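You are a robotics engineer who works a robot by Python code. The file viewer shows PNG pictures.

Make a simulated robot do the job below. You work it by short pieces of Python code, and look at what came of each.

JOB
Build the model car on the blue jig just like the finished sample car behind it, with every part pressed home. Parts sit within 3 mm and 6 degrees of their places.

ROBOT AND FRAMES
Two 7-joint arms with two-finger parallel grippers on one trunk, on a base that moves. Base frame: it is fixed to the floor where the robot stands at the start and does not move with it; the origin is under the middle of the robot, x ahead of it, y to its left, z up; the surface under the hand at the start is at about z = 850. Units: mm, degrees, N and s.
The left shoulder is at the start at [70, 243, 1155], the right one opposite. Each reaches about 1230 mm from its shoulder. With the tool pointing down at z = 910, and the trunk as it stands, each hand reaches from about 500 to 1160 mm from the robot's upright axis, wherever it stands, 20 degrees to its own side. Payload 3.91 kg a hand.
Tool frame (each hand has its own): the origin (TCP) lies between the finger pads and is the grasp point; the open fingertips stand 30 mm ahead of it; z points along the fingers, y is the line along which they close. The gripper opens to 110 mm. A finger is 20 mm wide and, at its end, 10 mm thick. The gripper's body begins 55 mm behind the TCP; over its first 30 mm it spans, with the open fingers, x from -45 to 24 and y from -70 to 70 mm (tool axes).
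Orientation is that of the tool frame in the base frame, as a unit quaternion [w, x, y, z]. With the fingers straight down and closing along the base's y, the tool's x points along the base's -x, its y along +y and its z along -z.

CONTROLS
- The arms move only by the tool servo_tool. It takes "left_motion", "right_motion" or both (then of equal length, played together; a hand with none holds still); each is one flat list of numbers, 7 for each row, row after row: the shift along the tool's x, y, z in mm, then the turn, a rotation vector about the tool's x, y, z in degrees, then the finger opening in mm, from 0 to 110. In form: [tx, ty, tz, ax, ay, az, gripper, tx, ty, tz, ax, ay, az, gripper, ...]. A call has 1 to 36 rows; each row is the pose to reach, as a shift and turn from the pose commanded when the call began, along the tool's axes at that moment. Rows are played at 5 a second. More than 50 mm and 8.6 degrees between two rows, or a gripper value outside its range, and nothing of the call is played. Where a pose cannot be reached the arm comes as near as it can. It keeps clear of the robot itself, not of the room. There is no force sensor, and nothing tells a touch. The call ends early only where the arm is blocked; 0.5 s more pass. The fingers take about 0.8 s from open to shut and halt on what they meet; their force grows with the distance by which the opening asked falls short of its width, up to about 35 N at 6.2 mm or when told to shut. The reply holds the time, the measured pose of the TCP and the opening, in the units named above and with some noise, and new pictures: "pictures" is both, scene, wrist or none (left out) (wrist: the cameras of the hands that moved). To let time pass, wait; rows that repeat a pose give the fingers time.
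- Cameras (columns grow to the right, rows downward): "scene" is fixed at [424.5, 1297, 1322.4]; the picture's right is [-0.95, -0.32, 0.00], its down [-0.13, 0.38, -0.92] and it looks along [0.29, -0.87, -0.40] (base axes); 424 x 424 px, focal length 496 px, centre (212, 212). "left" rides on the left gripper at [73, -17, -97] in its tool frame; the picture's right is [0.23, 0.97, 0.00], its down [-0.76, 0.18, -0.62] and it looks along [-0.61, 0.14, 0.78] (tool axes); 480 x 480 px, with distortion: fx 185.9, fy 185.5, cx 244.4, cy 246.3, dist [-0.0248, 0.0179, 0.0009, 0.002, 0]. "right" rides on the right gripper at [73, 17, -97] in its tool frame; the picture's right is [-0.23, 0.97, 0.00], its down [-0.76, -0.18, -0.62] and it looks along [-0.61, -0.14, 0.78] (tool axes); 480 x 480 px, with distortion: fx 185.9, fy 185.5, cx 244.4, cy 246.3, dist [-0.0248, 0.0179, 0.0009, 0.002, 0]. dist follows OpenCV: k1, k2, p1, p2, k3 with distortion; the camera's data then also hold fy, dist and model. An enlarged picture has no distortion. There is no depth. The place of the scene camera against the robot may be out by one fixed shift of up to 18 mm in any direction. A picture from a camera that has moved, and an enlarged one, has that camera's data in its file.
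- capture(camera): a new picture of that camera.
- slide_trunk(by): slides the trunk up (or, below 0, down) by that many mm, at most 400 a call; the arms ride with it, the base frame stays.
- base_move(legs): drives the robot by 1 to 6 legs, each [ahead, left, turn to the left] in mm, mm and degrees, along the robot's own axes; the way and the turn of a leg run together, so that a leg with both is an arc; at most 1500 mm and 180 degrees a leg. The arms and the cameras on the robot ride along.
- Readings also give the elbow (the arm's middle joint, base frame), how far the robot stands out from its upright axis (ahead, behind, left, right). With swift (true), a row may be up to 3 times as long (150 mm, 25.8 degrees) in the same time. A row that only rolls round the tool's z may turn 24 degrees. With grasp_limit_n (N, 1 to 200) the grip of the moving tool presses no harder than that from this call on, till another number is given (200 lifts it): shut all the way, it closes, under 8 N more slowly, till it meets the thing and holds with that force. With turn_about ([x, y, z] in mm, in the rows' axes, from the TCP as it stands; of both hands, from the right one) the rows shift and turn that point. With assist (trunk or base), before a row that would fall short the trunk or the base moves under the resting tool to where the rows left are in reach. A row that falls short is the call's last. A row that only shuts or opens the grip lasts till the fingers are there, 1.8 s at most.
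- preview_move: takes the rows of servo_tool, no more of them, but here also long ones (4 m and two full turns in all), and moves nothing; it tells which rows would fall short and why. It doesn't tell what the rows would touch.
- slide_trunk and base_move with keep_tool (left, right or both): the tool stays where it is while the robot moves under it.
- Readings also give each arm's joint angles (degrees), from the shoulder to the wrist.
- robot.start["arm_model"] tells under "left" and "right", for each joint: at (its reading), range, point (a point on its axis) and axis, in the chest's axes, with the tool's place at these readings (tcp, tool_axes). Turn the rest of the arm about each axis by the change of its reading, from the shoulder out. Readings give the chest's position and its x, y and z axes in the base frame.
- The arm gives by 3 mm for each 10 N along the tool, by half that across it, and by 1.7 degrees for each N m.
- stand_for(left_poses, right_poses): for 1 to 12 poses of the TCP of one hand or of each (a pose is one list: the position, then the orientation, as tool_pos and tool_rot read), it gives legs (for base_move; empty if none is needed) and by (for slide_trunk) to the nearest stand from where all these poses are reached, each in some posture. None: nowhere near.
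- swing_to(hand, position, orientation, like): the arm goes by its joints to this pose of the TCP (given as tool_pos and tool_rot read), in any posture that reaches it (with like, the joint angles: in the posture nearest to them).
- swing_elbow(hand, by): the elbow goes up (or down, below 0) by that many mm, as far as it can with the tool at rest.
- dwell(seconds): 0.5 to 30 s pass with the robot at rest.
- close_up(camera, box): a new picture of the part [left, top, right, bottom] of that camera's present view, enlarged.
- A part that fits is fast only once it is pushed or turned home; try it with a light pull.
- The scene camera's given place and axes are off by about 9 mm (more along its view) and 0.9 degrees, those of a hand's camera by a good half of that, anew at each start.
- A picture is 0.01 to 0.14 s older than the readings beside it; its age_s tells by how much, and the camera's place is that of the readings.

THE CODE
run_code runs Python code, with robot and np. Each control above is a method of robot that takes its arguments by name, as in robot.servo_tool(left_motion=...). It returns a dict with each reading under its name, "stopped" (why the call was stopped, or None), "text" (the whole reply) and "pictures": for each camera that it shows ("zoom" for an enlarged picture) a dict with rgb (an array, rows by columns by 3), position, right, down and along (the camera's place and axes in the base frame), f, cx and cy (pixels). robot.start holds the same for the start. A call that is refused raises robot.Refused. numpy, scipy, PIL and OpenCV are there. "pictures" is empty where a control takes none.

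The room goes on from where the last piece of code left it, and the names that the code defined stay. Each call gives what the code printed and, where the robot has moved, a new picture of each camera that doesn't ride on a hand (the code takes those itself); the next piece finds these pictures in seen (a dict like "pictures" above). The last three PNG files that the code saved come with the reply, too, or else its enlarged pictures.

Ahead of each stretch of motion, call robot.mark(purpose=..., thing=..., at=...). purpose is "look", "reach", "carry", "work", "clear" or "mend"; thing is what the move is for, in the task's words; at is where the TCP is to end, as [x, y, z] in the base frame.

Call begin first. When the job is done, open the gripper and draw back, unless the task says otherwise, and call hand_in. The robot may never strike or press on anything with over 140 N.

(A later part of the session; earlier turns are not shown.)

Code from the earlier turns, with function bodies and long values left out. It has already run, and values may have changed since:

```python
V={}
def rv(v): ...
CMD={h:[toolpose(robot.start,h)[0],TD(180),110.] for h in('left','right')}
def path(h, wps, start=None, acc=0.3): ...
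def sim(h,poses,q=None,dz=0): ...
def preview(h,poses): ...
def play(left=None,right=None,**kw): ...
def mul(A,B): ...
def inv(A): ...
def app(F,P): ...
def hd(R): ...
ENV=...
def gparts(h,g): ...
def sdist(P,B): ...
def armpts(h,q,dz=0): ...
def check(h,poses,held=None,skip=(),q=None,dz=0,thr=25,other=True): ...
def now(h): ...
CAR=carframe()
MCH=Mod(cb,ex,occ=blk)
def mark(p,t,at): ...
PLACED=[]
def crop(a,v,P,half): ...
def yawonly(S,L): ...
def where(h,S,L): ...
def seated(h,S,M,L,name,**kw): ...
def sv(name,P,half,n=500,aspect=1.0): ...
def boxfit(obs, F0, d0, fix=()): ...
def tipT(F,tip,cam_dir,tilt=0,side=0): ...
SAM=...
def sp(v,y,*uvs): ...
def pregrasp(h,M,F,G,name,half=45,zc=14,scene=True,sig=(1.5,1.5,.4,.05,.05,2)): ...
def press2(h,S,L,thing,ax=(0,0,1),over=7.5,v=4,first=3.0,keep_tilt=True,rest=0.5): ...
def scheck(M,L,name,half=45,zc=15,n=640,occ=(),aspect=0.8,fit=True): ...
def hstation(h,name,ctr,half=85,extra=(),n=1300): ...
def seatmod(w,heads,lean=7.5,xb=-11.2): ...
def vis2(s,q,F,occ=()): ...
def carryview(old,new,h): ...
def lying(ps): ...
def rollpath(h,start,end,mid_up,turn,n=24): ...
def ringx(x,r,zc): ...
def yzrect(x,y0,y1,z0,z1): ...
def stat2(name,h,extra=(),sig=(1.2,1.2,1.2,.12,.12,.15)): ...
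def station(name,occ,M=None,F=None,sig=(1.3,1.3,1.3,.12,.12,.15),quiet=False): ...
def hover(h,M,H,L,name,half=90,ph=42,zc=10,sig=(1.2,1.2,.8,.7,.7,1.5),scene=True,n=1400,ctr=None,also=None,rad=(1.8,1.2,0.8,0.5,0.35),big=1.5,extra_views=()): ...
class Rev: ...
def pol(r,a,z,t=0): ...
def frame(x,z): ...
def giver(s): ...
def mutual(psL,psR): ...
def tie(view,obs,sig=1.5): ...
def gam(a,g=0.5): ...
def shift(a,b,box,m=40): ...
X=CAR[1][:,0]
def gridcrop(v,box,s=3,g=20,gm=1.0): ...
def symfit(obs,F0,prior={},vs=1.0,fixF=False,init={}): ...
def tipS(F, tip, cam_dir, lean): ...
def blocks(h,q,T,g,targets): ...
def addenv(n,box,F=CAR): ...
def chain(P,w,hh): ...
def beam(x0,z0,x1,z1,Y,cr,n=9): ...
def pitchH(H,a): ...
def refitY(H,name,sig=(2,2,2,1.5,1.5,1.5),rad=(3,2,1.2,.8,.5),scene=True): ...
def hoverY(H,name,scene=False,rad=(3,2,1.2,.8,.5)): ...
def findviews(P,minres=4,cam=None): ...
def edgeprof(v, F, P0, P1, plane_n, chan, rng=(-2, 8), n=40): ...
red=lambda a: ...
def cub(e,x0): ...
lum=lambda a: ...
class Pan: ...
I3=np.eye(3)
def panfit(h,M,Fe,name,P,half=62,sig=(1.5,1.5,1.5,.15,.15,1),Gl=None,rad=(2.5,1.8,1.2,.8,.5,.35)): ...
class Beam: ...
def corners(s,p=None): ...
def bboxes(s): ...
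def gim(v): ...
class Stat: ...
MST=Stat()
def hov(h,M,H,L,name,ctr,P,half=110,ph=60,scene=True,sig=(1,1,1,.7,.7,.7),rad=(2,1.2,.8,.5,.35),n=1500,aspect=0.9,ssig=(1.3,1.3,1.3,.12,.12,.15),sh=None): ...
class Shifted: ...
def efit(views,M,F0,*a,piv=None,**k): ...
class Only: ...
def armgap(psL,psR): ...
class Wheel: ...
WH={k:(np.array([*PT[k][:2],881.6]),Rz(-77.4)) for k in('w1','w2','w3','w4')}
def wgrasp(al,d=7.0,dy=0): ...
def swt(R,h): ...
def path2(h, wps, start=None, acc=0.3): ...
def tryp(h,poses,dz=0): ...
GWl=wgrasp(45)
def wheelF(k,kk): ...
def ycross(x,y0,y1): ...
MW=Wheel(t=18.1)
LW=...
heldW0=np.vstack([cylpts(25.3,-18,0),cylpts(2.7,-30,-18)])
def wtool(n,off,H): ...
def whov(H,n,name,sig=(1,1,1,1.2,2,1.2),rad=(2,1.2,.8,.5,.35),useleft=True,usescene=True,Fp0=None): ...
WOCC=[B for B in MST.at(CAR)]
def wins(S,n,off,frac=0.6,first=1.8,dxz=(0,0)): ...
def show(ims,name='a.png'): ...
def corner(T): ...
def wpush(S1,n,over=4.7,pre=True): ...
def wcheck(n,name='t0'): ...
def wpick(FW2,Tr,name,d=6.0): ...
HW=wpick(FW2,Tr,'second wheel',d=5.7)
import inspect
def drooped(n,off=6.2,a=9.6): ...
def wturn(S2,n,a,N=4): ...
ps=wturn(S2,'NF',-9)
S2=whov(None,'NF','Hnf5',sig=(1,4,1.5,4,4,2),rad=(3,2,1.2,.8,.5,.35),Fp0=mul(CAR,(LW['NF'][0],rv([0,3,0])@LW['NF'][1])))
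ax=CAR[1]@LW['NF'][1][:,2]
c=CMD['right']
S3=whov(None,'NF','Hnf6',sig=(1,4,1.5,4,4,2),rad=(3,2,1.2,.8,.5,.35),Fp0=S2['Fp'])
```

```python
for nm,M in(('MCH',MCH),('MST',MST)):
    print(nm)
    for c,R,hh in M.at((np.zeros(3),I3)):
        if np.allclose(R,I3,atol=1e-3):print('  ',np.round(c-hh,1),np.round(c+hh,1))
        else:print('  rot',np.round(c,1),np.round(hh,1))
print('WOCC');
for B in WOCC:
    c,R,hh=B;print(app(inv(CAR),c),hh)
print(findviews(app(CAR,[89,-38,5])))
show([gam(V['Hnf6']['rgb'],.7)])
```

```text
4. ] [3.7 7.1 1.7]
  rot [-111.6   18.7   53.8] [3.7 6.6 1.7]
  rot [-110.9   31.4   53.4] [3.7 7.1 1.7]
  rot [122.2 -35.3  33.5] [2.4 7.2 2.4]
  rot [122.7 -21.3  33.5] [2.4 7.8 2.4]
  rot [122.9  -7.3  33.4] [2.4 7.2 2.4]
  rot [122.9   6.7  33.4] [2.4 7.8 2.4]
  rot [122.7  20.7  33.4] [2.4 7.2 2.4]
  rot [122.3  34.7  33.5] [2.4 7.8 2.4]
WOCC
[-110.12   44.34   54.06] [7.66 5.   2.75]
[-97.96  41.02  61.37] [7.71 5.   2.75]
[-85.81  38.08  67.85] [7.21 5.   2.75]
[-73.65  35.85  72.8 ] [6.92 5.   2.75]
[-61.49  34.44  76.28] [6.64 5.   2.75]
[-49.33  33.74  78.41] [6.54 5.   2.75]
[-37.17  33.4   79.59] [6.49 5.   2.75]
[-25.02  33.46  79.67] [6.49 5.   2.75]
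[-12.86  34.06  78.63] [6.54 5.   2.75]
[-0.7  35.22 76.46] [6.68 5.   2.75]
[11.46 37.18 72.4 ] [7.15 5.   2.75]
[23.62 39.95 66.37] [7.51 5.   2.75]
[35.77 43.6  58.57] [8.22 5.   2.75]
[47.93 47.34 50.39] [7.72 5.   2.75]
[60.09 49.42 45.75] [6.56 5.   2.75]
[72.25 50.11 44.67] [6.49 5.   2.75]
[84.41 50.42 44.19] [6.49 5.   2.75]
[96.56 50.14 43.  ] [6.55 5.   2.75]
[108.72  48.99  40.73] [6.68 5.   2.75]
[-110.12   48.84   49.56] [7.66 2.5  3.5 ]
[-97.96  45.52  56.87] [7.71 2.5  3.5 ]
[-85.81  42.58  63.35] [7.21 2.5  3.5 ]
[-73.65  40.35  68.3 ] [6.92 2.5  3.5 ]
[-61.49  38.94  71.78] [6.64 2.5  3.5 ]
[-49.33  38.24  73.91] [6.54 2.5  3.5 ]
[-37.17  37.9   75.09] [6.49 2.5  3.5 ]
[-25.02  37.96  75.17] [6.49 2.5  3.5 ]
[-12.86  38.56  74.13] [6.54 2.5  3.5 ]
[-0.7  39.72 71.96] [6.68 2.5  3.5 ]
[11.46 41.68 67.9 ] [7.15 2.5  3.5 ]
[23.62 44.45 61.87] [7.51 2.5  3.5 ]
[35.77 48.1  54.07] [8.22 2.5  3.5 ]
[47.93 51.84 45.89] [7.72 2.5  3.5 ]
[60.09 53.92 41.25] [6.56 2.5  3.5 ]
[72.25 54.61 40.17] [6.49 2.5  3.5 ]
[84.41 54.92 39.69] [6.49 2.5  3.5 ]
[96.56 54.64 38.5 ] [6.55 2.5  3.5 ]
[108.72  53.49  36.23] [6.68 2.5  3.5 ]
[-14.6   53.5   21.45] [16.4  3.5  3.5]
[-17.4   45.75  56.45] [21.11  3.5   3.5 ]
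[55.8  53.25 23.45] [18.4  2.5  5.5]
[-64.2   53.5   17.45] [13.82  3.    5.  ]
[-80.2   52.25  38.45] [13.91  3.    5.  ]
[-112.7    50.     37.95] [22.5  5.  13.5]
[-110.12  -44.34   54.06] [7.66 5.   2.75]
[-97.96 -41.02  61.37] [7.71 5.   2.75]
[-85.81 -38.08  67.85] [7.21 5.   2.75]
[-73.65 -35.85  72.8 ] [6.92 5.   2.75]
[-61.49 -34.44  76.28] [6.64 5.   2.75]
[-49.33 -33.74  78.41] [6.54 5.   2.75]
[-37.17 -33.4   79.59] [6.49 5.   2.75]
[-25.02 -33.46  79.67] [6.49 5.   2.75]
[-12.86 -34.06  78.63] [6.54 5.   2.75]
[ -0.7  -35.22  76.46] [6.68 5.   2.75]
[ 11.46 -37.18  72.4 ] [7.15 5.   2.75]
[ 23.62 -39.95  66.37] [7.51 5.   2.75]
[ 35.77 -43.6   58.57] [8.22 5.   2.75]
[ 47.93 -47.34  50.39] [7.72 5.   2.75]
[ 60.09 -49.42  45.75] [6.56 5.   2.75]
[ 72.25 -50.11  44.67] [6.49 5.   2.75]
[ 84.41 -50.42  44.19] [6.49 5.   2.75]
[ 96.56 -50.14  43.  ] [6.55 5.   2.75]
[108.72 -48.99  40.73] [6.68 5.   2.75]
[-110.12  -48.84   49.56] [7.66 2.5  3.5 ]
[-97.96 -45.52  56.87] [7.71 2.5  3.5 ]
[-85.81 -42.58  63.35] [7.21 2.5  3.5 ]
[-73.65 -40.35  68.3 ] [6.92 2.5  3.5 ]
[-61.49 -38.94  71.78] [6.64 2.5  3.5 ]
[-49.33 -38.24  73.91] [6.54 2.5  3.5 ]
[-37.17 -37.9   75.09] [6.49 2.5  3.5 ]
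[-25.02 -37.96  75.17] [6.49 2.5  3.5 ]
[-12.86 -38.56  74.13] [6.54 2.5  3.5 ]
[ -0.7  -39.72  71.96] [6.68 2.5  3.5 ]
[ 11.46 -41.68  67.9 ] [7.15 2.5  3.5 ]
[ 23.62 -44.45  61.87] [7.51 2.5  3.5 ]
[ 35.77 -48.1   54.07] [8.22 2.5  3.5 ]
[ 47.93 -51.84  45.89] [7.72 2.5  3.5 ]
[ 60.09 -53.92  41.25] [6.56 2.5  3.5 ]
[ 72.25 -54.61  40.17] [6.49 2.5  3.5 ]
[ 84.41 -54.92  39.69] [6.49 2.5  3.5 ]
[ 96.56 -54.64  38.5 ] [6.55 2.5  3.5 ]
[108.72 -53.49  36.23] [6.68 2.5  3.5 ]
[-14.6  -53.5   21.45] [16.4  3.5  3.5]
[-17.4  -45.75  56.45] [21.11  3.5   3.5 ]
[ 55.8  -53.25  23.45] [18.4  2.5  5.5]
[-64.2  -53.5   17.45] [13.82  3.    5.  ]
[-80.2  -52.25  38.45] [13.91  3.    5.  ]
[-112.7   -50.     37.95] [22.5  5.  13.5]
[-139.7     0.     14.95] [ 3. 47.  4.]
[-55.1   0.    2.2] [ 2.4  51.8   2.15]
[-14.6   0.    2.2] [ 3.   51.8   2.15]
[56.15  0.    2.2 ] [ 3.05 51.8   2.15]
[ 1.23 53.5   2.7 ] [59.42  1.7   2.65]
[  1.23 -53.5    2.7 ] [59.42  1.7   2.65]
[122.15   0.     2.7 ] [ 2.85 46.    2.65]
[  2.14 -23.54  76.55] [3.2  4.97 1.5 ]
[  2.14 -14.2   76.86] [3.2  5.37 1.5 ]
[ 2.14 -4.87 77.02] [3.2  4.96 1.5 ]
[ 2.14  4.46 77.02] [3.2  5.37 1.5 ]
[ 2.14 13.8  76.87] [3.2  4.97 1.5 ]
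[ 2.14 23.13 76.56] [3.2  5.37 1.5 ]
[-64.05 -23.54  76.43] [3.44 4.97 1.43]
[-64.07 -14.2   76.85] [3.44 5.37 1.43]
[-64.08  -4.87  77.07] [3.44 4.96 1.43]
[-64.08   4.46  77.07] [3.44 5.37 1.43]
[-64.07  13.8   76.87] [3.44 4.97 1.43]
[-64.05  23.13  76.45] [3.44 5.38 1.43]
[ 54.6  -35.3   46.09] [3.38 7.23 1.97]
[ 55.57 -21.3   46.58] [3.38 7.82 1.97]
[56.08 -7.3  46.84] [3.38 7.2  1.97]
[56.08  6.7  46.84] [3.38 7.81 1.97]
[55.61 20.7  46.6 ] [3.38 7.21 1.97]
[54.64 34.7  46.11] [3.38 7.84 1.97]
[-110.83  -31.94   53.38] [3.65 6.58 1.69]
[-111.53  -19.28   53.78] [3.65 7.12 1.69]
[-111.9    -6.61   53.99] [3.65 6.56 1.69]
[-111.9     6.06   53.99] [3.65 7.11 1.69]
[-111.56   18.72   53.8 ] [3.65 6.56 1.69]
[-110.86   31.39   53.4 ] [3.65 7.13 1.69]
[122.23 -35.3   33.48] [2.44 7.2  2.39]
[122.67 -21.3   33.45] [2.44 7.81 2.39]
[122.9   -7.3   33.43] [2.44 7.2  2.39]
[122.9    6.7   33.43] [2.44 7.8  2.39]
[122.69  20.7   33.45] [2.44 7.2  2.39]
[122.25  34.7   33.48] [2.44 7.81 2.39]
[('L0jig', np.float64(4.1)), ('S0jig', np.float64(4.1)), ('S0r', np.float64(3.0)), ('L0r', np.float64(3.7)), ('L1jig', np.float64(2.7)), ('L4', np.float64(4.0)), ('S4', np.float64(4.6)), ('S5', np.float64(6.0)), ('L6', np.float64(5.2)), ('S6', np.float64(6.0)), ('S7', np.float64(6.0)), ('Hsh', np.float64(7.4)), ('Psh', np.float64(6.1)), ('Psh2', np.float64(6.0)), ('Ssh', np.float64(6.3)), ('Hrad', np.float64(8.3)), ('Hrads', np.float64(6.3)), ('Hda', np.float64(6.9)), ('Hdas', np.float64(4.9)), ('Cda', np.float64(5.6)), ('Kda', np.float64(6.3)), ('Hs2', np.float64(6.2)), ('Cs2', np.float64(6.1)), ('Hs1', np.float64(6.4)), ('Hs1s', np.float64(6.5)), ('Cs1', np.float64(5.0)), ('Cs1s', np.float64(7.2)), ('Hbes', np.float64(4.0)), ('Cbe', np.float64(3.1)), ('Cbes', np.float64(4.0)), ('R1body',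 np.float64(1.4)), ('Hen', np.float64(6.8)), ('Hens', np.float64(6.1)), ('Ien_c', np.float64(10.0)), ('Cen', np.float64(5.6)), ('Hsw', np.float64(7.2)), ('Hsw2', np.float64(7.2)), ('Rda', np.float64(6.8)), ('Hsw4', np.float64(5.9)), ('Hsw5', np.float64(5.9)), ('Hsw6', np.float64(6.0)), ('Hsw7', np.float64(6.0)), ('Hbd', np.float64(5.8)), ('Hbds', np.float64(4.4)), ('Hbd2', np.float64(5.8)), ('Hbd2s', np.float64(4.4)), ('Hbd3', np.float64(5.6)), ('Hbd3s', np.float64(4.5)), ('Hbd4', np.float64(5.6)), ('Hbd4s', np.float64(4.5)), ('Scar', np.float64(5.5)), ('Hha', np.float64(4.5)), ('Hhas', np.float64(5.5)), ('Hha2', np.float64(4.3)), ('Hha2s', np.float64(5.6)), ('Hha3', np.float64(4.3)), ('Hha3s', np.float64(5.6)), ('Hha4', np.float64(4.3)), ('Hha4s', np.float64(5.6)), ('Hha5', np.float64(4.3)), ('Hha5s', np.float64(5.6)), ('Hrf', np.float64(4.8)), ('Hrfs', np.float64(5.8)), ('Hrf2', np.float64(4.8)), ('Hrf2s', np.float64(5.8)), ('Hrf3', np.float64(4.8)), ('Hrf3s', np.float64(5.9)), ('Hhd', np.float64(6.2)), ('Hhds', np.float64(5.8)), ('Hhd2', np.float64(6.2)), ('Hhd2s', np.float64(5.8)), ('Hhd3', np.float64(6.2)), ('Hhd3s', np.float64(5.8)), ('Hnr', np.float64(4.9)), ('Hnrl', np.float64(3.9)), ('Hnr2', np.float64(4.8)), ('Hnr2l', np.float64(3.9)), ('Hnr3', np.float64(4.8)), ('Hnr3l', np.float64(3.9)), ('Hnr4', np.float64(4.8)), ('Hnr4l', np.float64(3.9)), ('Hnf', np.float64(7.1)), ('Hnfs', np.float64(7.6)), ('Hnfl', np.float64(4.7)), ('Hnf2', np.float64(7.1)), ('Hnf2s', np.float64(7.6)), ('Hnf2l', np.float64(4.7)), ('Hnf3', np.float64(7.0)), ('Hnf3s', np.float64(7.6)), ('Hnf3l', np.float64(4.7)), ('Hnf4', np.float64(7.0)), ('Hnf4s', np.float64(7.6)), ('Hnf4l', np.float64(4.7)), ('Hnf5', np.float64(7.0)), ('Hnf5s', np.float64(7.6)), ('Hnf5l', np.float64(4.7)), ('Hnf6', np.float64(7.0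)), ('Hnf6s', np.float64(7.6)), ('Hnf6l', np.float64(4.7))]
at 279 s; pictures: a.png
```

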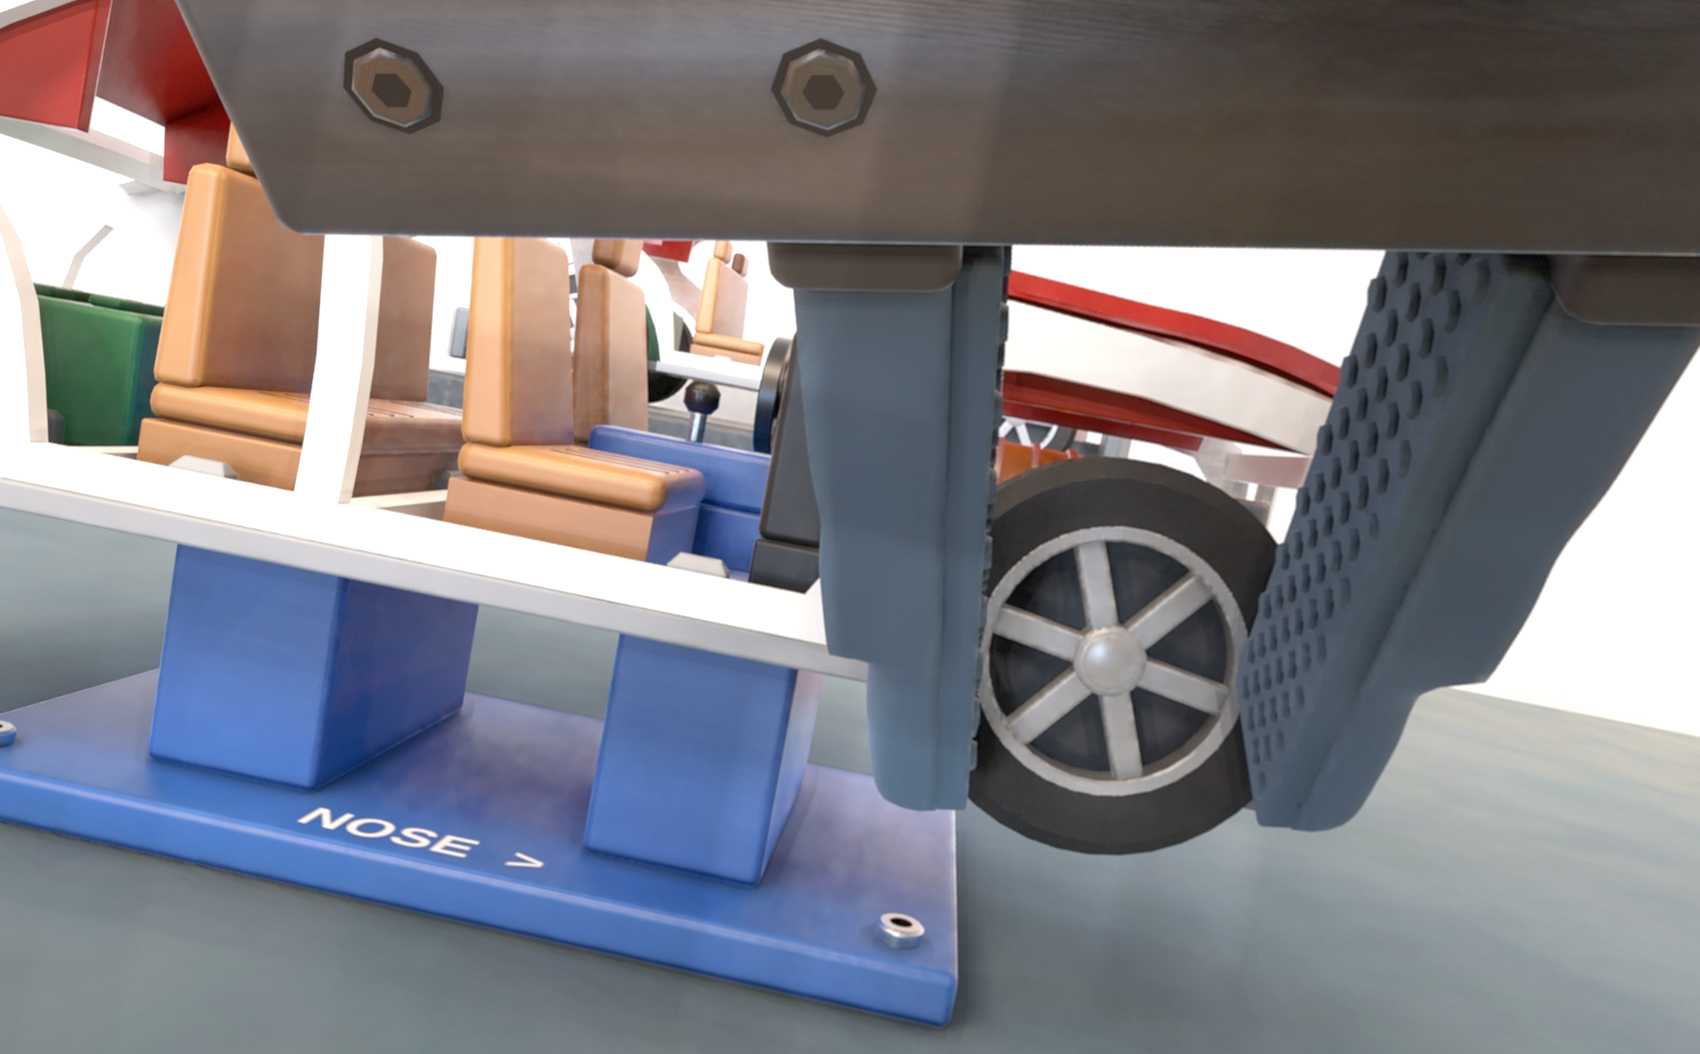

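```python
for c,R,hh in MCH.at((np.zeros(3),I3)):
    print('  ',np.round(c-hh,1),np.round(c+hh,1))
P=app(CAR,[89,-38,0])
show([crop(gam(V[v]['rgb'],.7),v,P,50) for v in['Hsw','Hbd','Hhd','Hnr']])
```

```text
[-60.8 -55.4  -3.6] [60.8 55.4  0. ]
   [ 60.  -35.8  -3.6] [126.4  35.8   0. ]
   [-144.5  -35.8   -3.6] [-60.   35.8   0. ]
   [108.5 -35.8 -14.3] [126.4  35.8   0. ]
   [-144.5  -35.8  -14.3] [-126.4   35.8    0. ]
   [80.4 20.8 -3. ] [98.  38.4 14. ]
   [ 80.4 -38.4  -3. ] [ 98.  -20.8  14. ]
   [-102.8   20.8   -3. ] [-85.2  38.4  14. ]
   [-102.8  -38.4   -3. ] [-85.2 -20.8  14. ]
at 279 s; pictures: a.png
```

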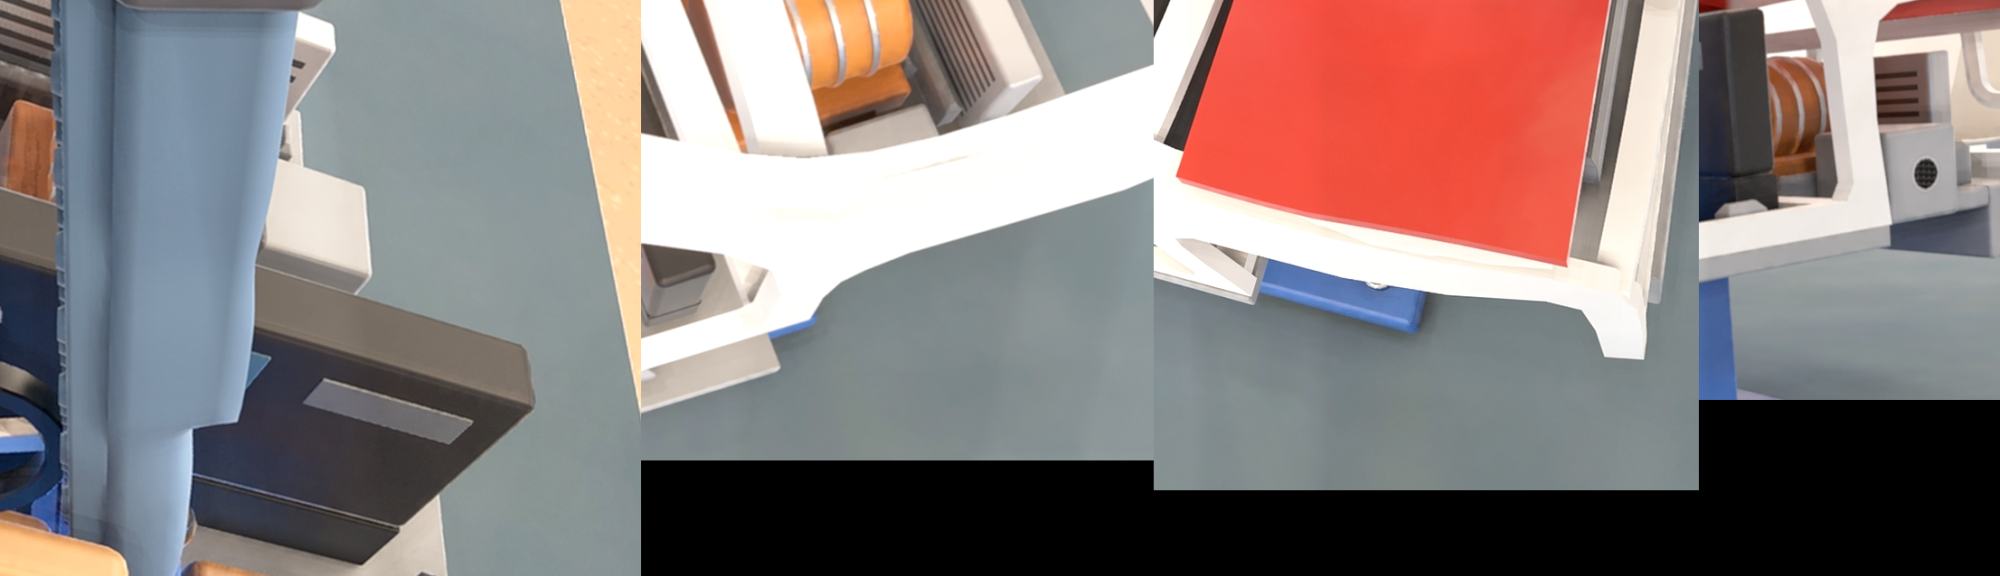

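```python
PLACED.append((MW,LW['NF']))
print({k:(np.round(v[0]),np.round(v[2])) if isinstance(v,tuple) and len(v)==3 else type(v) for k,v in ENV.items()})
print(WH)
print(GWl)
print(swt(CMD['right'][1],'right'))
for k in('w3','w1'):
    GW=mul(wheelF(k,4),GWl);print(k,GW[0],swt(GW[1],'right'))
for n in('FF','FR'):
    T=wtool(n,0,HW);print(n,T[0],swt(T[1],'right'))
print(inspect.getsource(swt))
```

```text
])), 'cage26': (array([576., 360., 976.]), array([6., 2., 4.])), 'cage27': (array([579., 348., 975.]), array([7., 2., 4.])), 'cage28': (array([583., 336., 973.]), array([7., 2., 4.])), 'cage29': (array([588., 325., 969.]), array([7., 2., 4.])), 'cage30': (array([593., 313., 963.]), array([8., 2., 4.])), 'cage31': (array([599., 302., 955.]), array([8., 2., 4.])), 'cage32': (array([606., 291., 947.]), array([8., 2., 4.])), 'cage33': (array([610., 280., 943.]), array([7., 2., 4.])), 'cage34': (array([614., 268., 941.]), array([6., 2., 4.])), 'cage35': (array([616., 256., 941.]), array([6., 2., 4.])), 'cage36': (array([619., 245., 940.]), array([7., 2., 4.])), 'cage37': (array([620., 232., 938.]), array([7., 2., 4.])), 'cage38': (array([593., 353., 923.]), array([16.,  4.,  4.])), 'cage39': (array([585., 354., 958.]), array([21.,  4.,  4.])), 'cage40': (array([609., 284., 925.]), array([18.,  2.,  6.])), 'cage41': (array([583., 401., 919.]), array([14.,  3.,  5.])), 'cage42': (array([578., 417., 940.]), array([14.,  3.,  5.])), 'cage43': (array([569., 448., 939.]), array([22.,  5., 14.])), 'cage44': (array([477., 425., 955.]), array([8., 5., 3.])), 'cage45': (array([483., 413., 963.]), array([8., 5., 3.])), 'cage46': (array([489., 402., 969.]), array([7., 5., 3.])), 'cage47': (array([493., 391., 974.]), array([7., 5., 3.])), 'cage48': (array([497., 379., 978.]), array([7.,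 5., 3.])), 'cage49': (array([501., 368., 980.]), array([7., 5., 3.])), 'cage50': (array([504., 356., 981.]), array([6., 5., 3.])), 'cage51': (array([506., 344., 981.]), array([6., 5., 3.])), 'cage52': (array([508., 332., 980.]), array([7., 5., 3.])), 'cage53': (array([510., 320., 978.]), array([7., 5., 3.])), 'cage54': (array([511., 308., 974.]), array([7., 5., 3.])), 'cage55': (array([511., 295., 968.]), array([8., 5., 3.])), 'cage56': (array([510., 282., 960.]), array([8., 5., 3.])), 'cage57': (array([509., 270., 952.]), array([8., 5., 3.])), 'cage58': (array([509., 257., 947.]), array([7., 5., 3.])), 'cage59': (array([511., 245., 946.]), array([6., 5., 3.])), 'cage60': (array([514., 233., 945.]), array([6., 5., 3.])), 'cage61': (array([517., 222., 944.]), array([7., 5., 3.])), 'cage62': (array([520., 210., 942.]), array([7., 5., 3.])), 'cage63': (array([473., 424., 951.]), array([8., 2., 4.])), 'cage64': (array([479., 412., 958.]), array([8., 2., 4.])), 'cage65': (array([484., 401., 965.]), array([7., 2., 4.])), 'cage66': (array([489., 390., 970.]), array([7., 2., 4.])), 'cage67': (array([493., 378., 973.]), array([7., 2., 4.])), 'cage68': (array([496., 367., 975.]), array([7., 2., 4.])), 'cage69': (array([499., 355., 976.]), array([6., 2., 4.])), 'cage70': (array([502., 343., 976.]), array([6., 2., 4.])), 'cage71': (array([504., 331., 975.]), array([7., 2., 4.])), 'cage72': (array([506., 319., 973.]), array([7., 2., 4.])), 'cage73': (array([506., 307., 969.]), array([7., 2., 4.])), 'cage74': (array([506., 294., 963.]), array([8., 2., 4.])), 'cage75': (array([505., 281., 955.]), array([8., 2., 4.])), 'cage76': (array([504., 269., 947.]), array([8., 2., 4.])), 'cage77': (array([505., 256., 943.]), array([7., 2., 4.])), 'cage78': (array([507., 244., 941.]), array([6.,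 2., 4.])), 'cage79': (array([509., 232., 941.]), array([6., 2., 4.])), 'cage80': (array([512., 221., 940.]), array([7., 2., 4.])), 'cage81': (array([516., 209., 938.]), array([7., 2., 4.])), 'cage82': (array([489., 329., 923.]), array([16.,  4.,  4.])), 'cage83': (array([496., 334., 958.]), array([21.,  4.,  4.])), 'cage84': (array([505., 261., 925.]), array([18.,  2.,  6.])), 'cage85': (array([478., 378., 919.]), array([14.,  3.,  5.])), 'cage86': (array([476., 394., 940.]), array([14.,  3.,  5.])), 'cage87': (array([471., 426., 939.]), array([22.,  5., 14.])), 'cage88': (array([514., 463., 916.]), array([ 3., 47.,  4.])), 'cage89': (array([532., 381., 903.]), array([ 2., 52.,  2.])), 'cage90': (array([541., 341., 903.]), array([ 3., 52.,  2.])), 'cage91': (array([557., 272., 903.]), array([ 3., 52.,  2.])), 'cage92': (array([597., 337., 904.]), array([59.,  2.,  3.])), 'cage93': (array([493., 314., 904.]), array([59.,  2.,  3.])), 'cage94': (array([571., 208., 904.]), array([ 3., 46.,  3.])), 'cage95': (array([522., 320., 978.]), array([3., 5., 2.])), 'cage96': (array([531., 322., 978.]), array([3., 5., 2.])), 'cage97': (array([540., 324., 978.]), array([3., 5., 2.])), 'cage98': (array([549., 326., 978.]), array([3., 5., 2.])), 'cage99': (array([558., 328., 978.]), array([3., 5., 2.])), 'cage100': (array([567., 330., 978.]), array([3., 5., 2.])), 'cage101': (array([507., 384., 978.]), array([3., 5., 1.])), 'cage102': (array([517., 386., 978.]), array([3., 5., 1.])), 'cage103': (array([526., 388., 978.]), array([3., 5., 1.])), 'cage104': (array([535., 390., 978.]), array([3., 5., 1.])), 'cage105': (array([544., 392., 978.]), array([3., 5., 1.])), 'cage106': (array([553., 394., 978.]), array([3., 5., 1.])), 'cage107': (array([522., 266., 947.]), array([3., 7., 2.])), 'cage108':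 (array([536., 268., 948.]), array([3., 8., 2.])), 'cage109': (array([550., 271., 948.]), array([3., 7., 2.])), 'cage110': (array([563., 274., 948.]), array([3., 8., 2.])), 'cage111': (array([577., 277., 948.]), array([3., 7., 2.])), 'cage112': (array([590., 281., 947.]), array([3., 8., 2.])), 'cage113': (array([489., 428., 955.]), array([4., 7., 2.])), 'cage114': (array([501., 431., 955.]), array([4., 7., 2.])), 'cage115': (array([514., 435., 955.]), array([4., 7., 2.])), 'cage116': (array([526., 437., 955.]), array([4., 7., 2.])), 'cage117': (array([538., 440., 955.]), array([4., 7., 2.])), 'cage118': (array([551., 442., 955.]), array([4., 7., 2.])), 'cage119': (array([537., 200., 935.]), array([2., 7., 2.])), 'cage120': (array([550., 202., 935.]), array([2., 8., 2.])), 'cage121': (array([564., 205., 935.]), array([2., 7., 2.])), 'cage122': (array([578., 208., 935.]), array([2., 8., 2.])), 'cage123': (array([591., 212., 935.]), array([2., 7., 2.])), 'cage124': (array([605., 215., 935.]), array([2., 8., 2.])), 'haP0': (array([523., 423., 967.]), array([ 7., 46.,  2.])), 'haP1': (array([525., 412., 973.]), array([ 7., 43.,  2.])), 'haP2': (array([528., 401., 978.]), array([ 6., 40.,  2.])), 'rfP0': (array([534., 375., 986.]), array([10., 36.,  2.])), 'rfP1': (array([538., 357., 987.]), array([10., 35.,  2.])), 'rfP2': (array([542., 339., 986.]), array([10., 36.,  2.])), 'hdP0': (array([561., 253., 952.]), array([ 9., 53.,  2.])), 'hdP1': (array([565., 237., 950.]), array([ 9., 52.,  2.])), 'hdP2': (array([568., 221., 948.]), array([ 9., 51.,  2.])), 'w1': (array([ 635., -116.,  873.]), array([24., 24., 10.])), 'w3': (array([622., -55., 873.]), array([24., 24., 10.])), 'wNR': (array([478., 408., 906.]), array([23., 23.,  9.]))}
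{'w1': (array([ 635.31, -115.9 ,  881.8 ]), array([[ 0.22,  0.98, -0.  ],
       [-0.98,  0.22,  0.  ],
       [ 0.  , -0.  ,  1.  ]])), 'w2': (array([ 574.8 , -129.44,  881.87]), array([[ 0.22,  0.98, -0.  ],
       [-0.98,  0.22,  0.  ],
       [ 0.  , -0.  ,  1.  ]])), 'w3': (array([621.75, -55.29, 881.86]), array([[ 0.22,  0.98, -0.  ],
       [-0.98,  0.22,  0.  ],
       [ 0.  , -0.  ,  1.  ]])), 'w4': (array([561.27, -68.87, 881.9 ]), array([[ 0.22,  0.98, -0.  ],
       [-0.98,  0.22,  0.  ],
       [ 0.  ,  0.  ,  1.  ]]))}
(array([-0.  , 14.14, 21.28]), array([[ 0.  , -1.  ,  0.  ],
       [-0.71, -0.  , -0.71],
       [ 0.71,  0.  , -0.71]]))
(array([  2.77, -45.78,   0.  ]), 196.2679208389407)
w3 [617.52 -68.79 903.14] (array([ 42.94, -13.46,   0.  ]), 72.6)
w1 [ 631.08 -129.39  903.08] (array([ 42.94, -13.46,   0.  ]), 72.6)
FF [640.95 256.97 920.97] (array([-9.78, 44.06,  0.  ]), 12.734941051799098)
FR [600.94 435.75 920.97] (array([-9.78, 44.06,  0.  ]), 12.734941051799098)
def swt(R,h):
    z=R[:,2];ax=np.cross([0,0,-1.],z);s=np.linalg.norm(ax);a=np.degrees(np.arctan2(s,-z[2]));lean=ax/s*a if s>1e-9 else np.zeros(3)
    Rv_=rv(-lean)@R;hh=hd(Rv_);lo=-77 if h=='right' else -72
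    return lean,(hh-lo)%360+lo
at 279 s; pictures: none, as the robot has not moved
```

```python
Fp=mul(CAR,LW['NF']);ENV['wNF']=(app(Fp,[0,0,-9]),Fp[1],np.array([23,23,9.]))
print(ENV['wNR'][0],ENV['wNR'][2],[k for k in ENV if not k.startswith(('cage','haP','rfP','hdP'))])
FW=wheelF('w3',4);GW=mul(FW,GWl);c=CMD['right'];ax=CAR[1]@LW['NF'][1][:,2]
offR=np.array([-1.3,-1.2,1.2])
pre=GW[0]-24*GW[1][:,2]-offR*0
psR=path2('right',[dict(p=c[0]+ax*28+[0,0,14],v=22,r=18),dict(p=GW[0]-70*GW[1][:,2]+[0,0,20],R=GW[1],g=58,r=30),dict(p=pre,v=25)])
check('right',psR,thr=30);print(preview('right',psR));print([round(swt(R,'right')[1]) for p,R,g in psR])
```

```text
[477.84 408.3  906.43] [23. 23.  9.] ['table', 'wall', 'ped', 'sample', 'posterL', 'posterR', 'jig', 'jigb', 'tray', 'bumpR', 'bumpF', 'chassis', 'chplate', 'shift', 'radP', 'dashP', 'knob', 's2P', 's2B', 's1P', 's1B', 'beP', 'beB', 'enP', 'batP', 'swP', 'w1', 'w3', 'wNR', 'wNF']
right 25 rows; ik err 0.2 q end [  63.   56.  -72.  129. -101.   51.   -3.] {'fing-chplate': (13.5, 0), 'fing-dashP': (29.8, 0), 'fing-cage61': (25.7, 4), 'fing-cage62': (20.9, 5), 'fing-cage78': (29.8, 0), 'fing-cage79': (26.1, 4), 'fing-cage80': (21.4, 4), 'fing-cage81': (18.3, 5), 'fing-cage84': (13.5, 0), 'fing-cage91': (18.0, 0), 'fing-cage93': (14.4, 0), 'fing-cage94': (25.3, 0), 'fing-cage119': (27.7, 5), 'fing-hdP2': (24.7, 5), 'fing-w1': (10.7, 24), 'fing-w3': (12.5, 24), 'fing-wNF': (13.2, 0)}
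every row is in reach
[196, 196, 193, 188, 181, 174, 168, 161, 154, 148, 141, 135, 128, 121, 115, 108, 101, 95, 88, 81, 76, 73, 73, 73, 73]
at 279 s; pictures: scene
```

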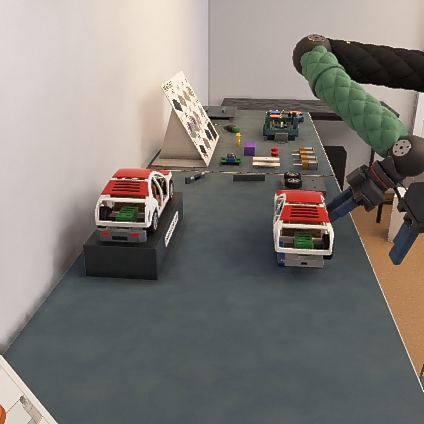

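```python
mark('reach','far front wheel',GW[0]);play(right=psR)
FW2,Tr,b=panfit('right',MW,FW,'Gw3',[0,0,-5],half=60,Gl=GWl,sig=(2,2,2,.1,.1,2),rad=(3,2,1.2,.8,.5,.35));show([gam(b,.7)])
```

```text
right t 284.1 pos [611.2 -86.8 921.7] d [-1.24 -1.82  1.59] drot [-0.1  -0.07 -0.24] grip 57.2 q [68.3, 57.2, -76.6, 130.5, -101.3, 48.4, -1.4] elb [372.4, -681.2, 1035.8]
efit d [ 0.24  0.35 -0.05  0.01  0.    0.09] sd [0.1  0.15 0.45 0.1  0.1  0.69] n [355] med [0.12]
right tool - grasp (tool axes) [  0.41  -2.31 -25.31] rot [-0.07 -0.    0.12]
at 284 s; pictures: scene, a.png
```

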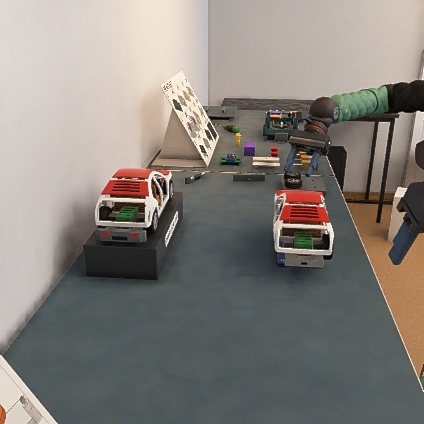

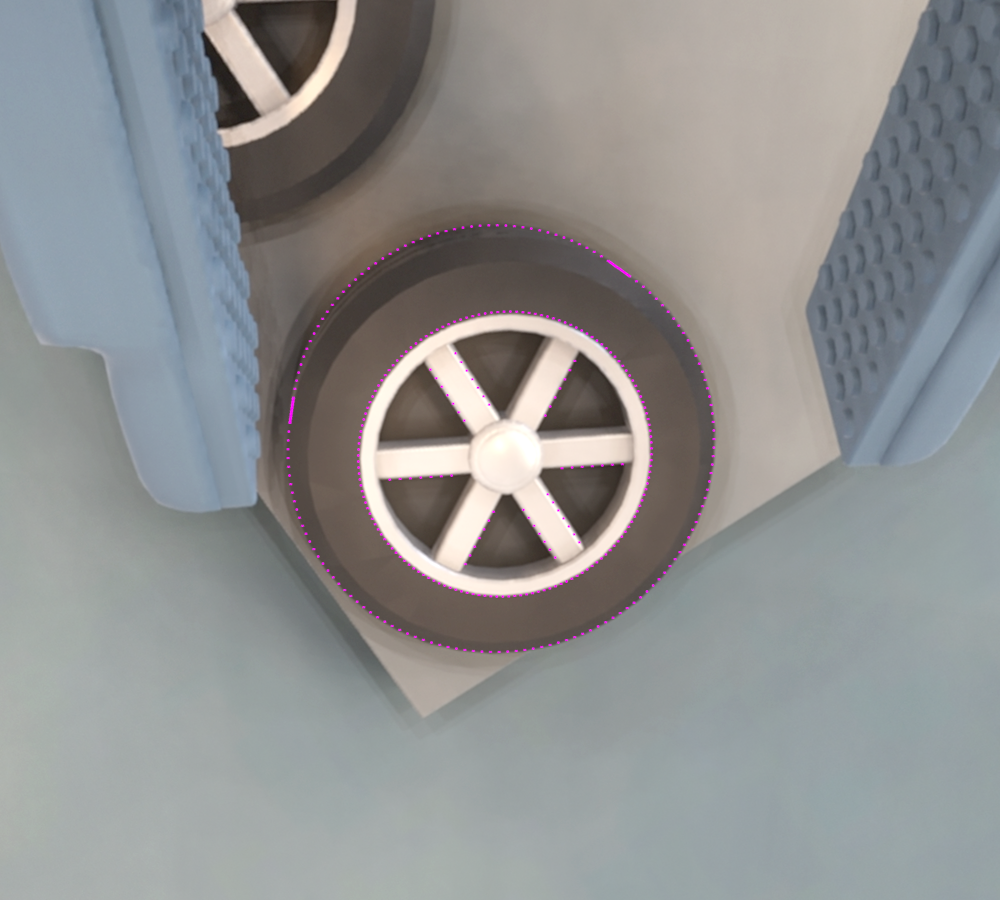

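```python
ENV.pop('w3');HW=wpick(FW2,Tr,'far front wheel',d=5.6);print(HW)
```

```text
right t 285.3 pos [618.5 -71.2 904.9] d [-1.39 -2.34  1.58] drot [-0.01 -0.04 -0.19] grip 57.2 q [67.2, 55.0, -77.2, 129.0, -103.7, 48.1, -0.5] elb [385.0, -666.3, 1023.3]
efit d [ 1.36  0.89 -0.78  0.    0.   -0.08] sd [0.1  0.12 0.41 0.1  0.1  0.58] n [351] med [0.14]
right tool - grasp (tool axes) [-0.19  0.31 -0.9 ] rot [-0.07  0.15  0.02]
corner in wheel [-0.34  0.7  -5.07]
right t 286.3 pos [618.7 -70.8 904.8] d [-1.07 -2.71  2.01] drot [-0.05  0.2  -0.1 ] grip 49.2 q [67.3, 54.9, -77.2, 129.0, -103.7, 48.3, -0.5] elb [388.9, -663.1, 1024.5]
efit d [-2.   -1.04  1.18 -0.08 -0.04 -0.  ] sd [0.09 0.11 0.43 0.29 0.29 0.58] n [336] med [0.13]
right tool - grasp (tool axes) [ 0.6   0.05 -1.62] rot [-0.07 -0.19  0.01]
corner in wheel [-0.08  0.82 -4.08]
(array([-6.54, -0.08, 27.68]), array([[-0.  , -0.71,  0.7 ],
       [-1.  ,  0.  ,  0.  ],
       [-0.  , -0.7 , -0.71]]))
at 286 s; pictures: scene, a.png
```

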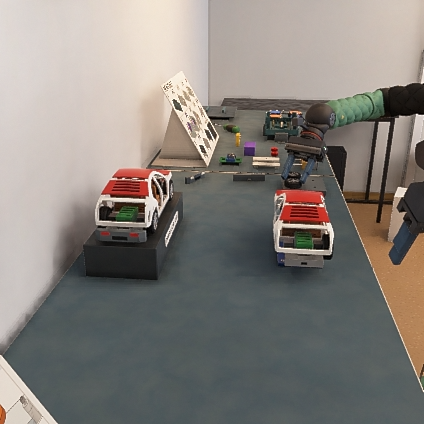

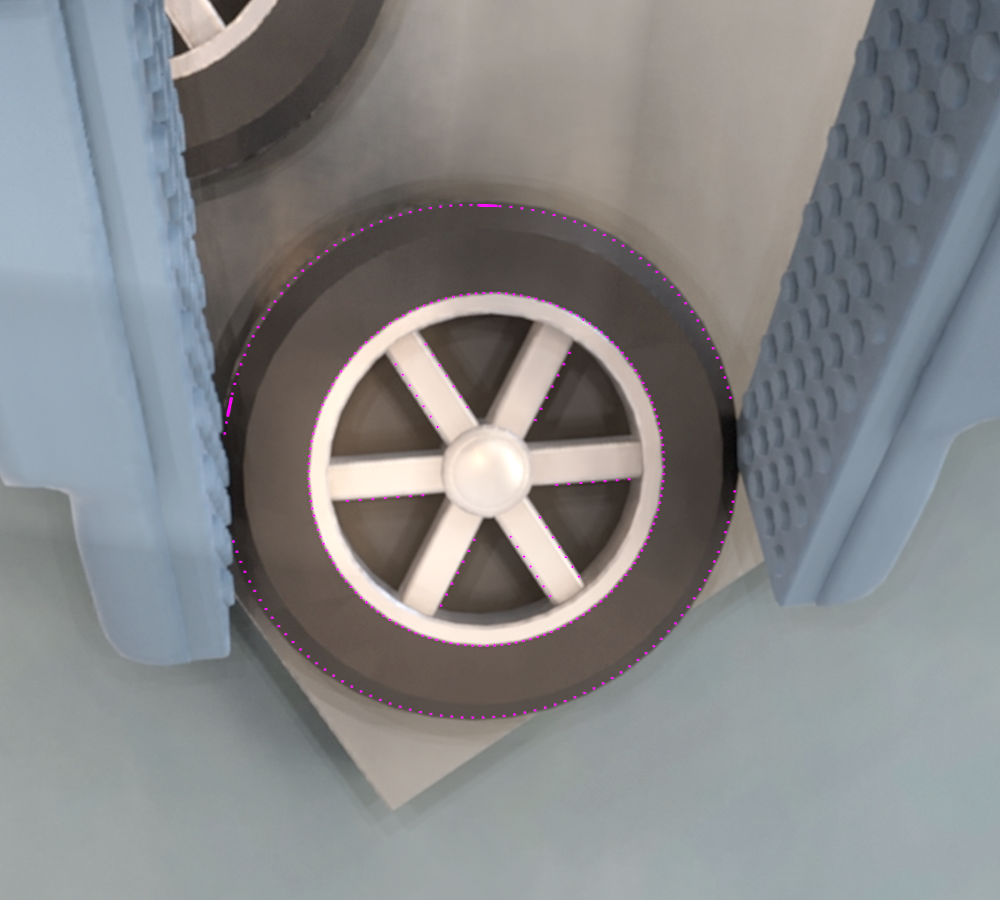

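```python
Hs=[]
for i in range(3):
    T=now('right');F4,T,b=panfit('right',MW,mul(T,HW),'t1',[0,0,-5],half=50,sig=(3,3,3,.3,.3,1));Hs.append(mul(inv(T),F4));print(app(inv(F4),T[0]+30*T[1][:,2]-10*T[1][:,0]))
HW=(np.mean([h[0] for h in Hs],0),Hs[-1][1])
print(heldW0.shape, heldW0.min(0), heldW0.max(0))
held=app(HW,heldW0)
c=CMD['right'];offR=np.array([-1.3,-1.8,1.3])
Th=wtool('FF',15,HW);T2=wtool('FF',40,HW)
psR=path2('right',[dict(p=c[0]+[0,0,24],v=10,r=8),dict(p=c[0]+[10,10,60],v=30,r=25),dict(p=T2[0]+[0,-25,25],R=Th[1],r=30),dict(p=wtool('FF',26,HW)[0]-offR,v=20,r=8),dict(p=Th[0]-offR,v=10)])
check('right',psR,held=held,thr=30,skip=('tray',));print(preview('right',psR));print([round(swt(R,'right')[1]) for p,R,g in psR])
print(np.round([q for q,e in sim('right',psR)][::4]))
```

```text
efit d [-0.02  0.02  0.19 -0.05 -0.03 -0.02] sd [0.09 0.11 0.44 0.29 0.29 0.58] n [331] med [0.14]
[-0.06  0.8  -4.26]
efit d [-0.02  0.02  0.18 -0.05 -0.03 -0.02] sd [0.09 0.11 0.44 0.29 0.29 0.59] n [333] med [0.13]
[-0.07  0.8  -4.25]
efit d [-0.02  0.02  0.18 -0.05 -0.02 -0.01] sd [0.09 0.11 0.44 0.29 0.29 0.59] n [334] med [0.14]
[-0.06  0.8  -4.25]
(84, 3) [-25.05 -25.2  -30.  ] [25.3  25.24 -8.  ]
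right 23 rows; ik err 0.3 q end [ 84.  -4. -93.  67. -54. 108.  64.] {'held-table': (8.1, 0), 'cam-ped': (28.7, 21), 'cam-sample': (17.6, 19), 'wrist-sample': (12.0, 20), 'arm-sample': (13.3, 20), 'held-jig': (24.0, 22), 'held-jigb': (22.4, 22), 'fing-chassis': (27.7, 22), 'held-chassis': (2.0, 22), 'fing-chplate': (20.0, 22), 'held-chplate': (3.0, 22), 'held-radP': (20.5, 22), 'held-dashP': (17.0, 22), 'held-enP': (24.5, 22), 'held-swP': (29.4, 22), 'held-cage13': (28.3, 22), 'held-cage14': (18.5, 22), 'held-cage15': (12.9, 22), 'held-cage16': (10.7, 22), 'fing-cage17': (29.2, 18), 'held-cage17': (10.4, 22), 'fing-cage18': (25.8, 17), 'held-cage18': (6.4, 18), 'held-cage32': (24.6, 22), 'held-cage33': (13.8, 22), 'fing-cage34': (28.1, 22), 'held-cage34': (7.7, 22), 'fing-cage35': (27.6, 22), 'held-cage35': (5.4, 22), 'fing-cage36': (26.4, 18), 'held-cage36': (5.1, 22), 'fing-cage37': (23.6, 17), 'held-cage37': (3.0, 18), 'fing-cage40': (19.7, 22), 'held-cage40': (2.7, 22), 'fing-cage91': (23.9, 22), 'held-cage91': (5.0, 22), 'fing-cage92': (20.7, 22), 'held-cage92': (3.4, 22), 'fing-cage94': (27.7, 22), 'held-cage94': (8.6, 22), 'held-cage112': (26.7, 22), 'held-cage123': (25.6, 17), 'held-cage124': (12.9, 17), 'held-hdP0': (17.4, 22), 'held-hdP1': (16.2, 18), 'fing-hdP2': (29.2, 17), 'held-hdP2': (11.5, 17), 'fing-w1': (22.4, 0), 'held-w1': (12.1, 0)}
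every row is in reach
[73, 73, 73, 73, 71, 68, 64, 60, 56, 51, 47, 43, 38, 34, 30, 25, 21, 17, 14, 13, 13, 13, 13]
[[  68.   54.  -77.  128. -103.   49.   -1.]
 [  72.   51.  -75.  127.  -98.   54.    2.]
 [  78.   37.  -79.  116.  -88.   71.   21.]
 [  83.   21.  -84.   99.  -74.   87.   40.]
 [  86.    5.  -89.   79.  -60.  102.   56.]
 [  85.   -4.  -93.   66.  -54.  109.   63.]]
at 286 s; pictures: scene, 2762_zoom.png, 2763_zoom.png, 2764_zoom.png
```

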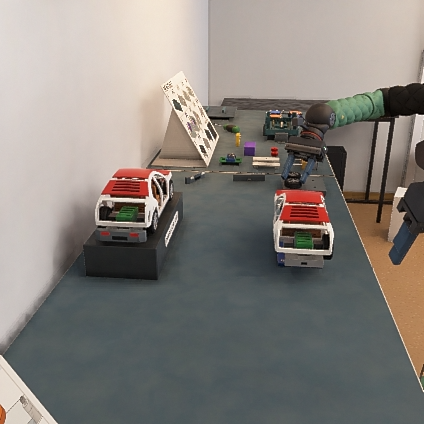

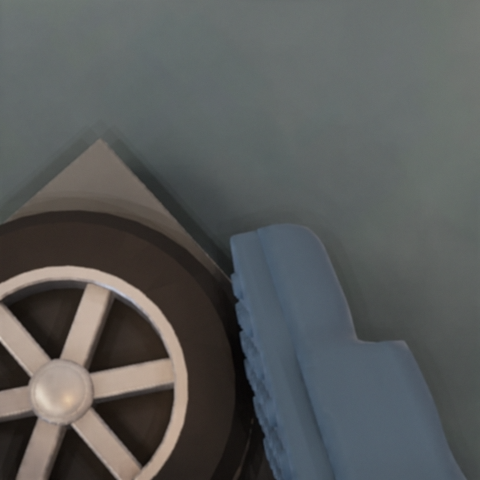

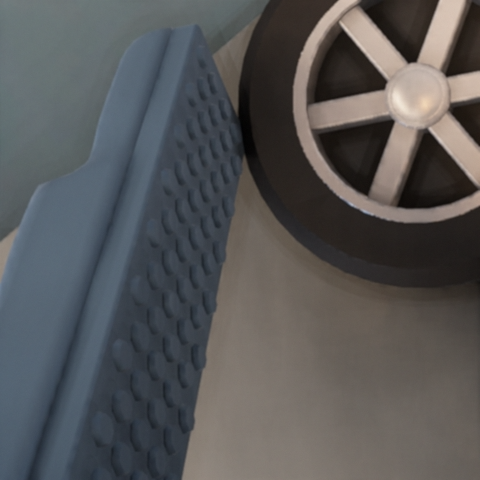

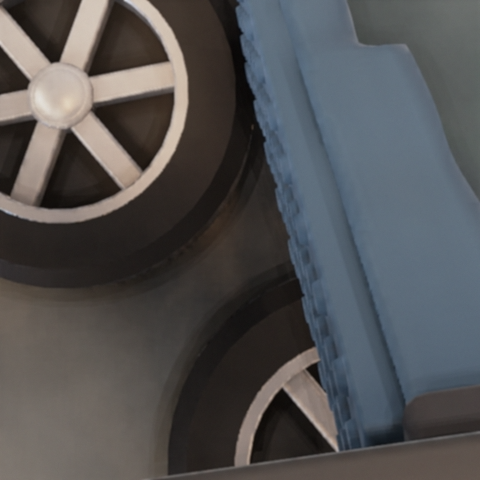

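```python
print(SAM[0],hd(SAM[1]),mul(inv(CAR),SAM)[0],ENV['sample'],ENV['ped'])
D=mul(SAM,inv(CAR))
SAMB=[(app(D,c),D[1]@R,hh) for k,(c,R,hh) in ENV.items() if k.startswith(('cage','haP','rfP','hdP','wN','chp'))]
def samgap(h,ps,q=None):
    S=sim(h,ps,q);o={}
    for i,((p,R,g),(qq,e)) in enumerate(zip(ps,S)):
        G={n:P@R.T+p for n,P in gparts(h,g).items()};G['arm']=armpts(h,qq)
        for n,P in G.items():
            d=min(sdist(P,B).min() for B in SAMB+[ENV['ped']])-(60 if n=='arm' else 0)
            if d<o.get(n,(1e9,))[0]:o[n]=(round(float(d),1),i)
    return o
T2=wtool('FF',42,HW)
psR=path2('right',[dict(p=c[0]+[0,0,24],v=10,r=8),dict(p=c[0]+[10,10,60],v=30,r=25),dict(p=T2[0]+[0,-22,10],R=Th[1],r=18),dict(p=wtool('FF',32,HW)[0]-offR,v=20,r=6),dict(p=Th[0]-offR,v=10)])
check('right',psR,held=held,thr=9,skip=('tray',));print(samgap('right',psR));print(preview('right',psR))
for p,R,g in psR[-9:]:print(app(inv(CAR),app(mul((p+offR,R),HW),[0,0,-30])))
```

```text
[885.32 403.84 940.67] -77.29661939075255 [ -0.69 349.47  39.39] (array([884.98, 408.05, 971.  ]), array([[ 0.98, -0.22,  0.  ],
       [ 0.22,  0.98,  0.  ],
       [ 0.  ,  0.  ,  1.  ]]), array([ 57.5, 146. ,  51. ])) (array([885.09, 407.56, 880.  ]), array([[ 0.98, -0.22,  0.  ],
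       [ 0.22,  0.98,  0.  ],
       [ 0.  ,  0.  ,  1.  ]]), array([ 70.5, 158.5,  40. ]))
right 23 rows; ik err 0.1 q end [ 84.  -4. -93.  67. -55. 108.  64.] {'held-table': (8.1, 0), 'wrist-sample': (6.9, 20), 'arm-sample': (8.1, 20), 'held-chassis': (2.0, 22), 'held-chplate': (3.0, 22), 'held-cage34': (7.7, 22), 'held-cage35': (5.4, 22), 'held-cage36': (5.1, 22), 'held-cage37': (6.7, 22), 'held-cage40': (2.7, 22), 'held-cage91': (5.0, 22), 'held-cage92': (3.4, 22), 'held-cage94': (8.6, 22)}
{'fing': (120.3, 19), 'palm': (86.1, 19), 'cam': (13.2, 19), 'wrist': (29.4, 20), 'arm': (32.5, 20)}
every row is in reach
[192.74  36.99   7.13]
[172.64  42.56   9.35]
[152.47  48.69  11.6 ]
[132.43  55.03  13.98]
[117.15  60.    15.78]
[102.93  60.29  11.9 ]
[90.76 57.23  5.94]
[89.15 49.05  5.15]
[89.15 41.2   5.15]
at 286 s; pictures: scene
```

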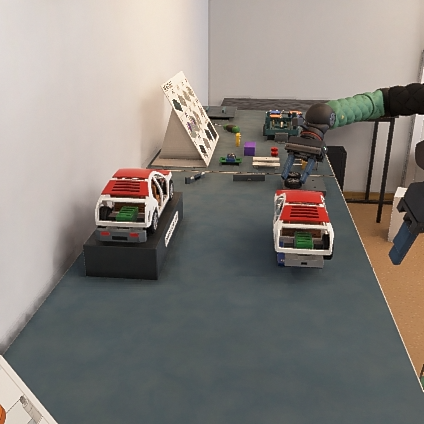

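```python
def wt(n,off,dx=0,dz=0):return wtool(n,off,HW)[0]+X*dx+[0,0,dz]-offR
psR=path2('right',[dict(p=c[0]+[0,0,24],v=10,r=8),dict(p=c[0]+[10,10,55],v=30,r=25),dict(p=wt('FF',31,75,8),R=Th[1],r=30),dict(p=wt('FF',30,4,0),v=22,r=8),dict(p=wt('FF',15),v=10)])
check('right',psR,held=held,thr=9,skip=('tray',));print(samgap('right',psR));print(preview('right',psR))
for p,R,g in psR[-11:]:print(app(inv(CAR),app(mul((p+offR,R),HW),[0,0,-30])))
print(armgap([tuple(CMD['left'])],psR))
```

```text
right 24 rows; ik err 0.3 q end [ 84.  -4. -93.  67. -54. 108.  64.] {'held-table': (8.4, 0), 'wrist-sample': (8.0, 20), 'held-chassis': (2.0, 23), 'held-chplate': (3.0, 23), 'held-cage34': (7.7, 23), 'held-cage35': (5.4, 23), 'held-cage36': (5.1, 23), 'held-cage37': (6.7, 23), 'held-cage40': (2.7, 23), 'held-cage91': (5.0, 23), 'held-cage92': (3.4, 23), 'held-cage94': (8.6, 23)}
{'fing': (122.6, 20), 'palm': (89.6, 19), 'cam': (17.0, 20), 'wrist': (30.7, 21), 'arm': (35.3, 21)}
every row is in reach
[237.88  31.49   2.21]
[220.87  36.52   4.72]
[204.17  42.33   7.05]
[186.94  48.56   9.63]
[171.34  54.07  11.8 ]
[155.27  56.31  11.64]
[136.39  56.8   10.02]
[114.71  56.5    7.58]
[96.75 55.58  5.58]
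[91.25 49.06  5.15]
[89.15 41.2   5.15]
[365, 365, 365, 365, 365, 365, 365, 365, 365, 365, 365, 365, 365, 365, 365, 365, 365, 365, 365, 364, 362, 360, 360, 361]
at 286 s; pictures: scene
```

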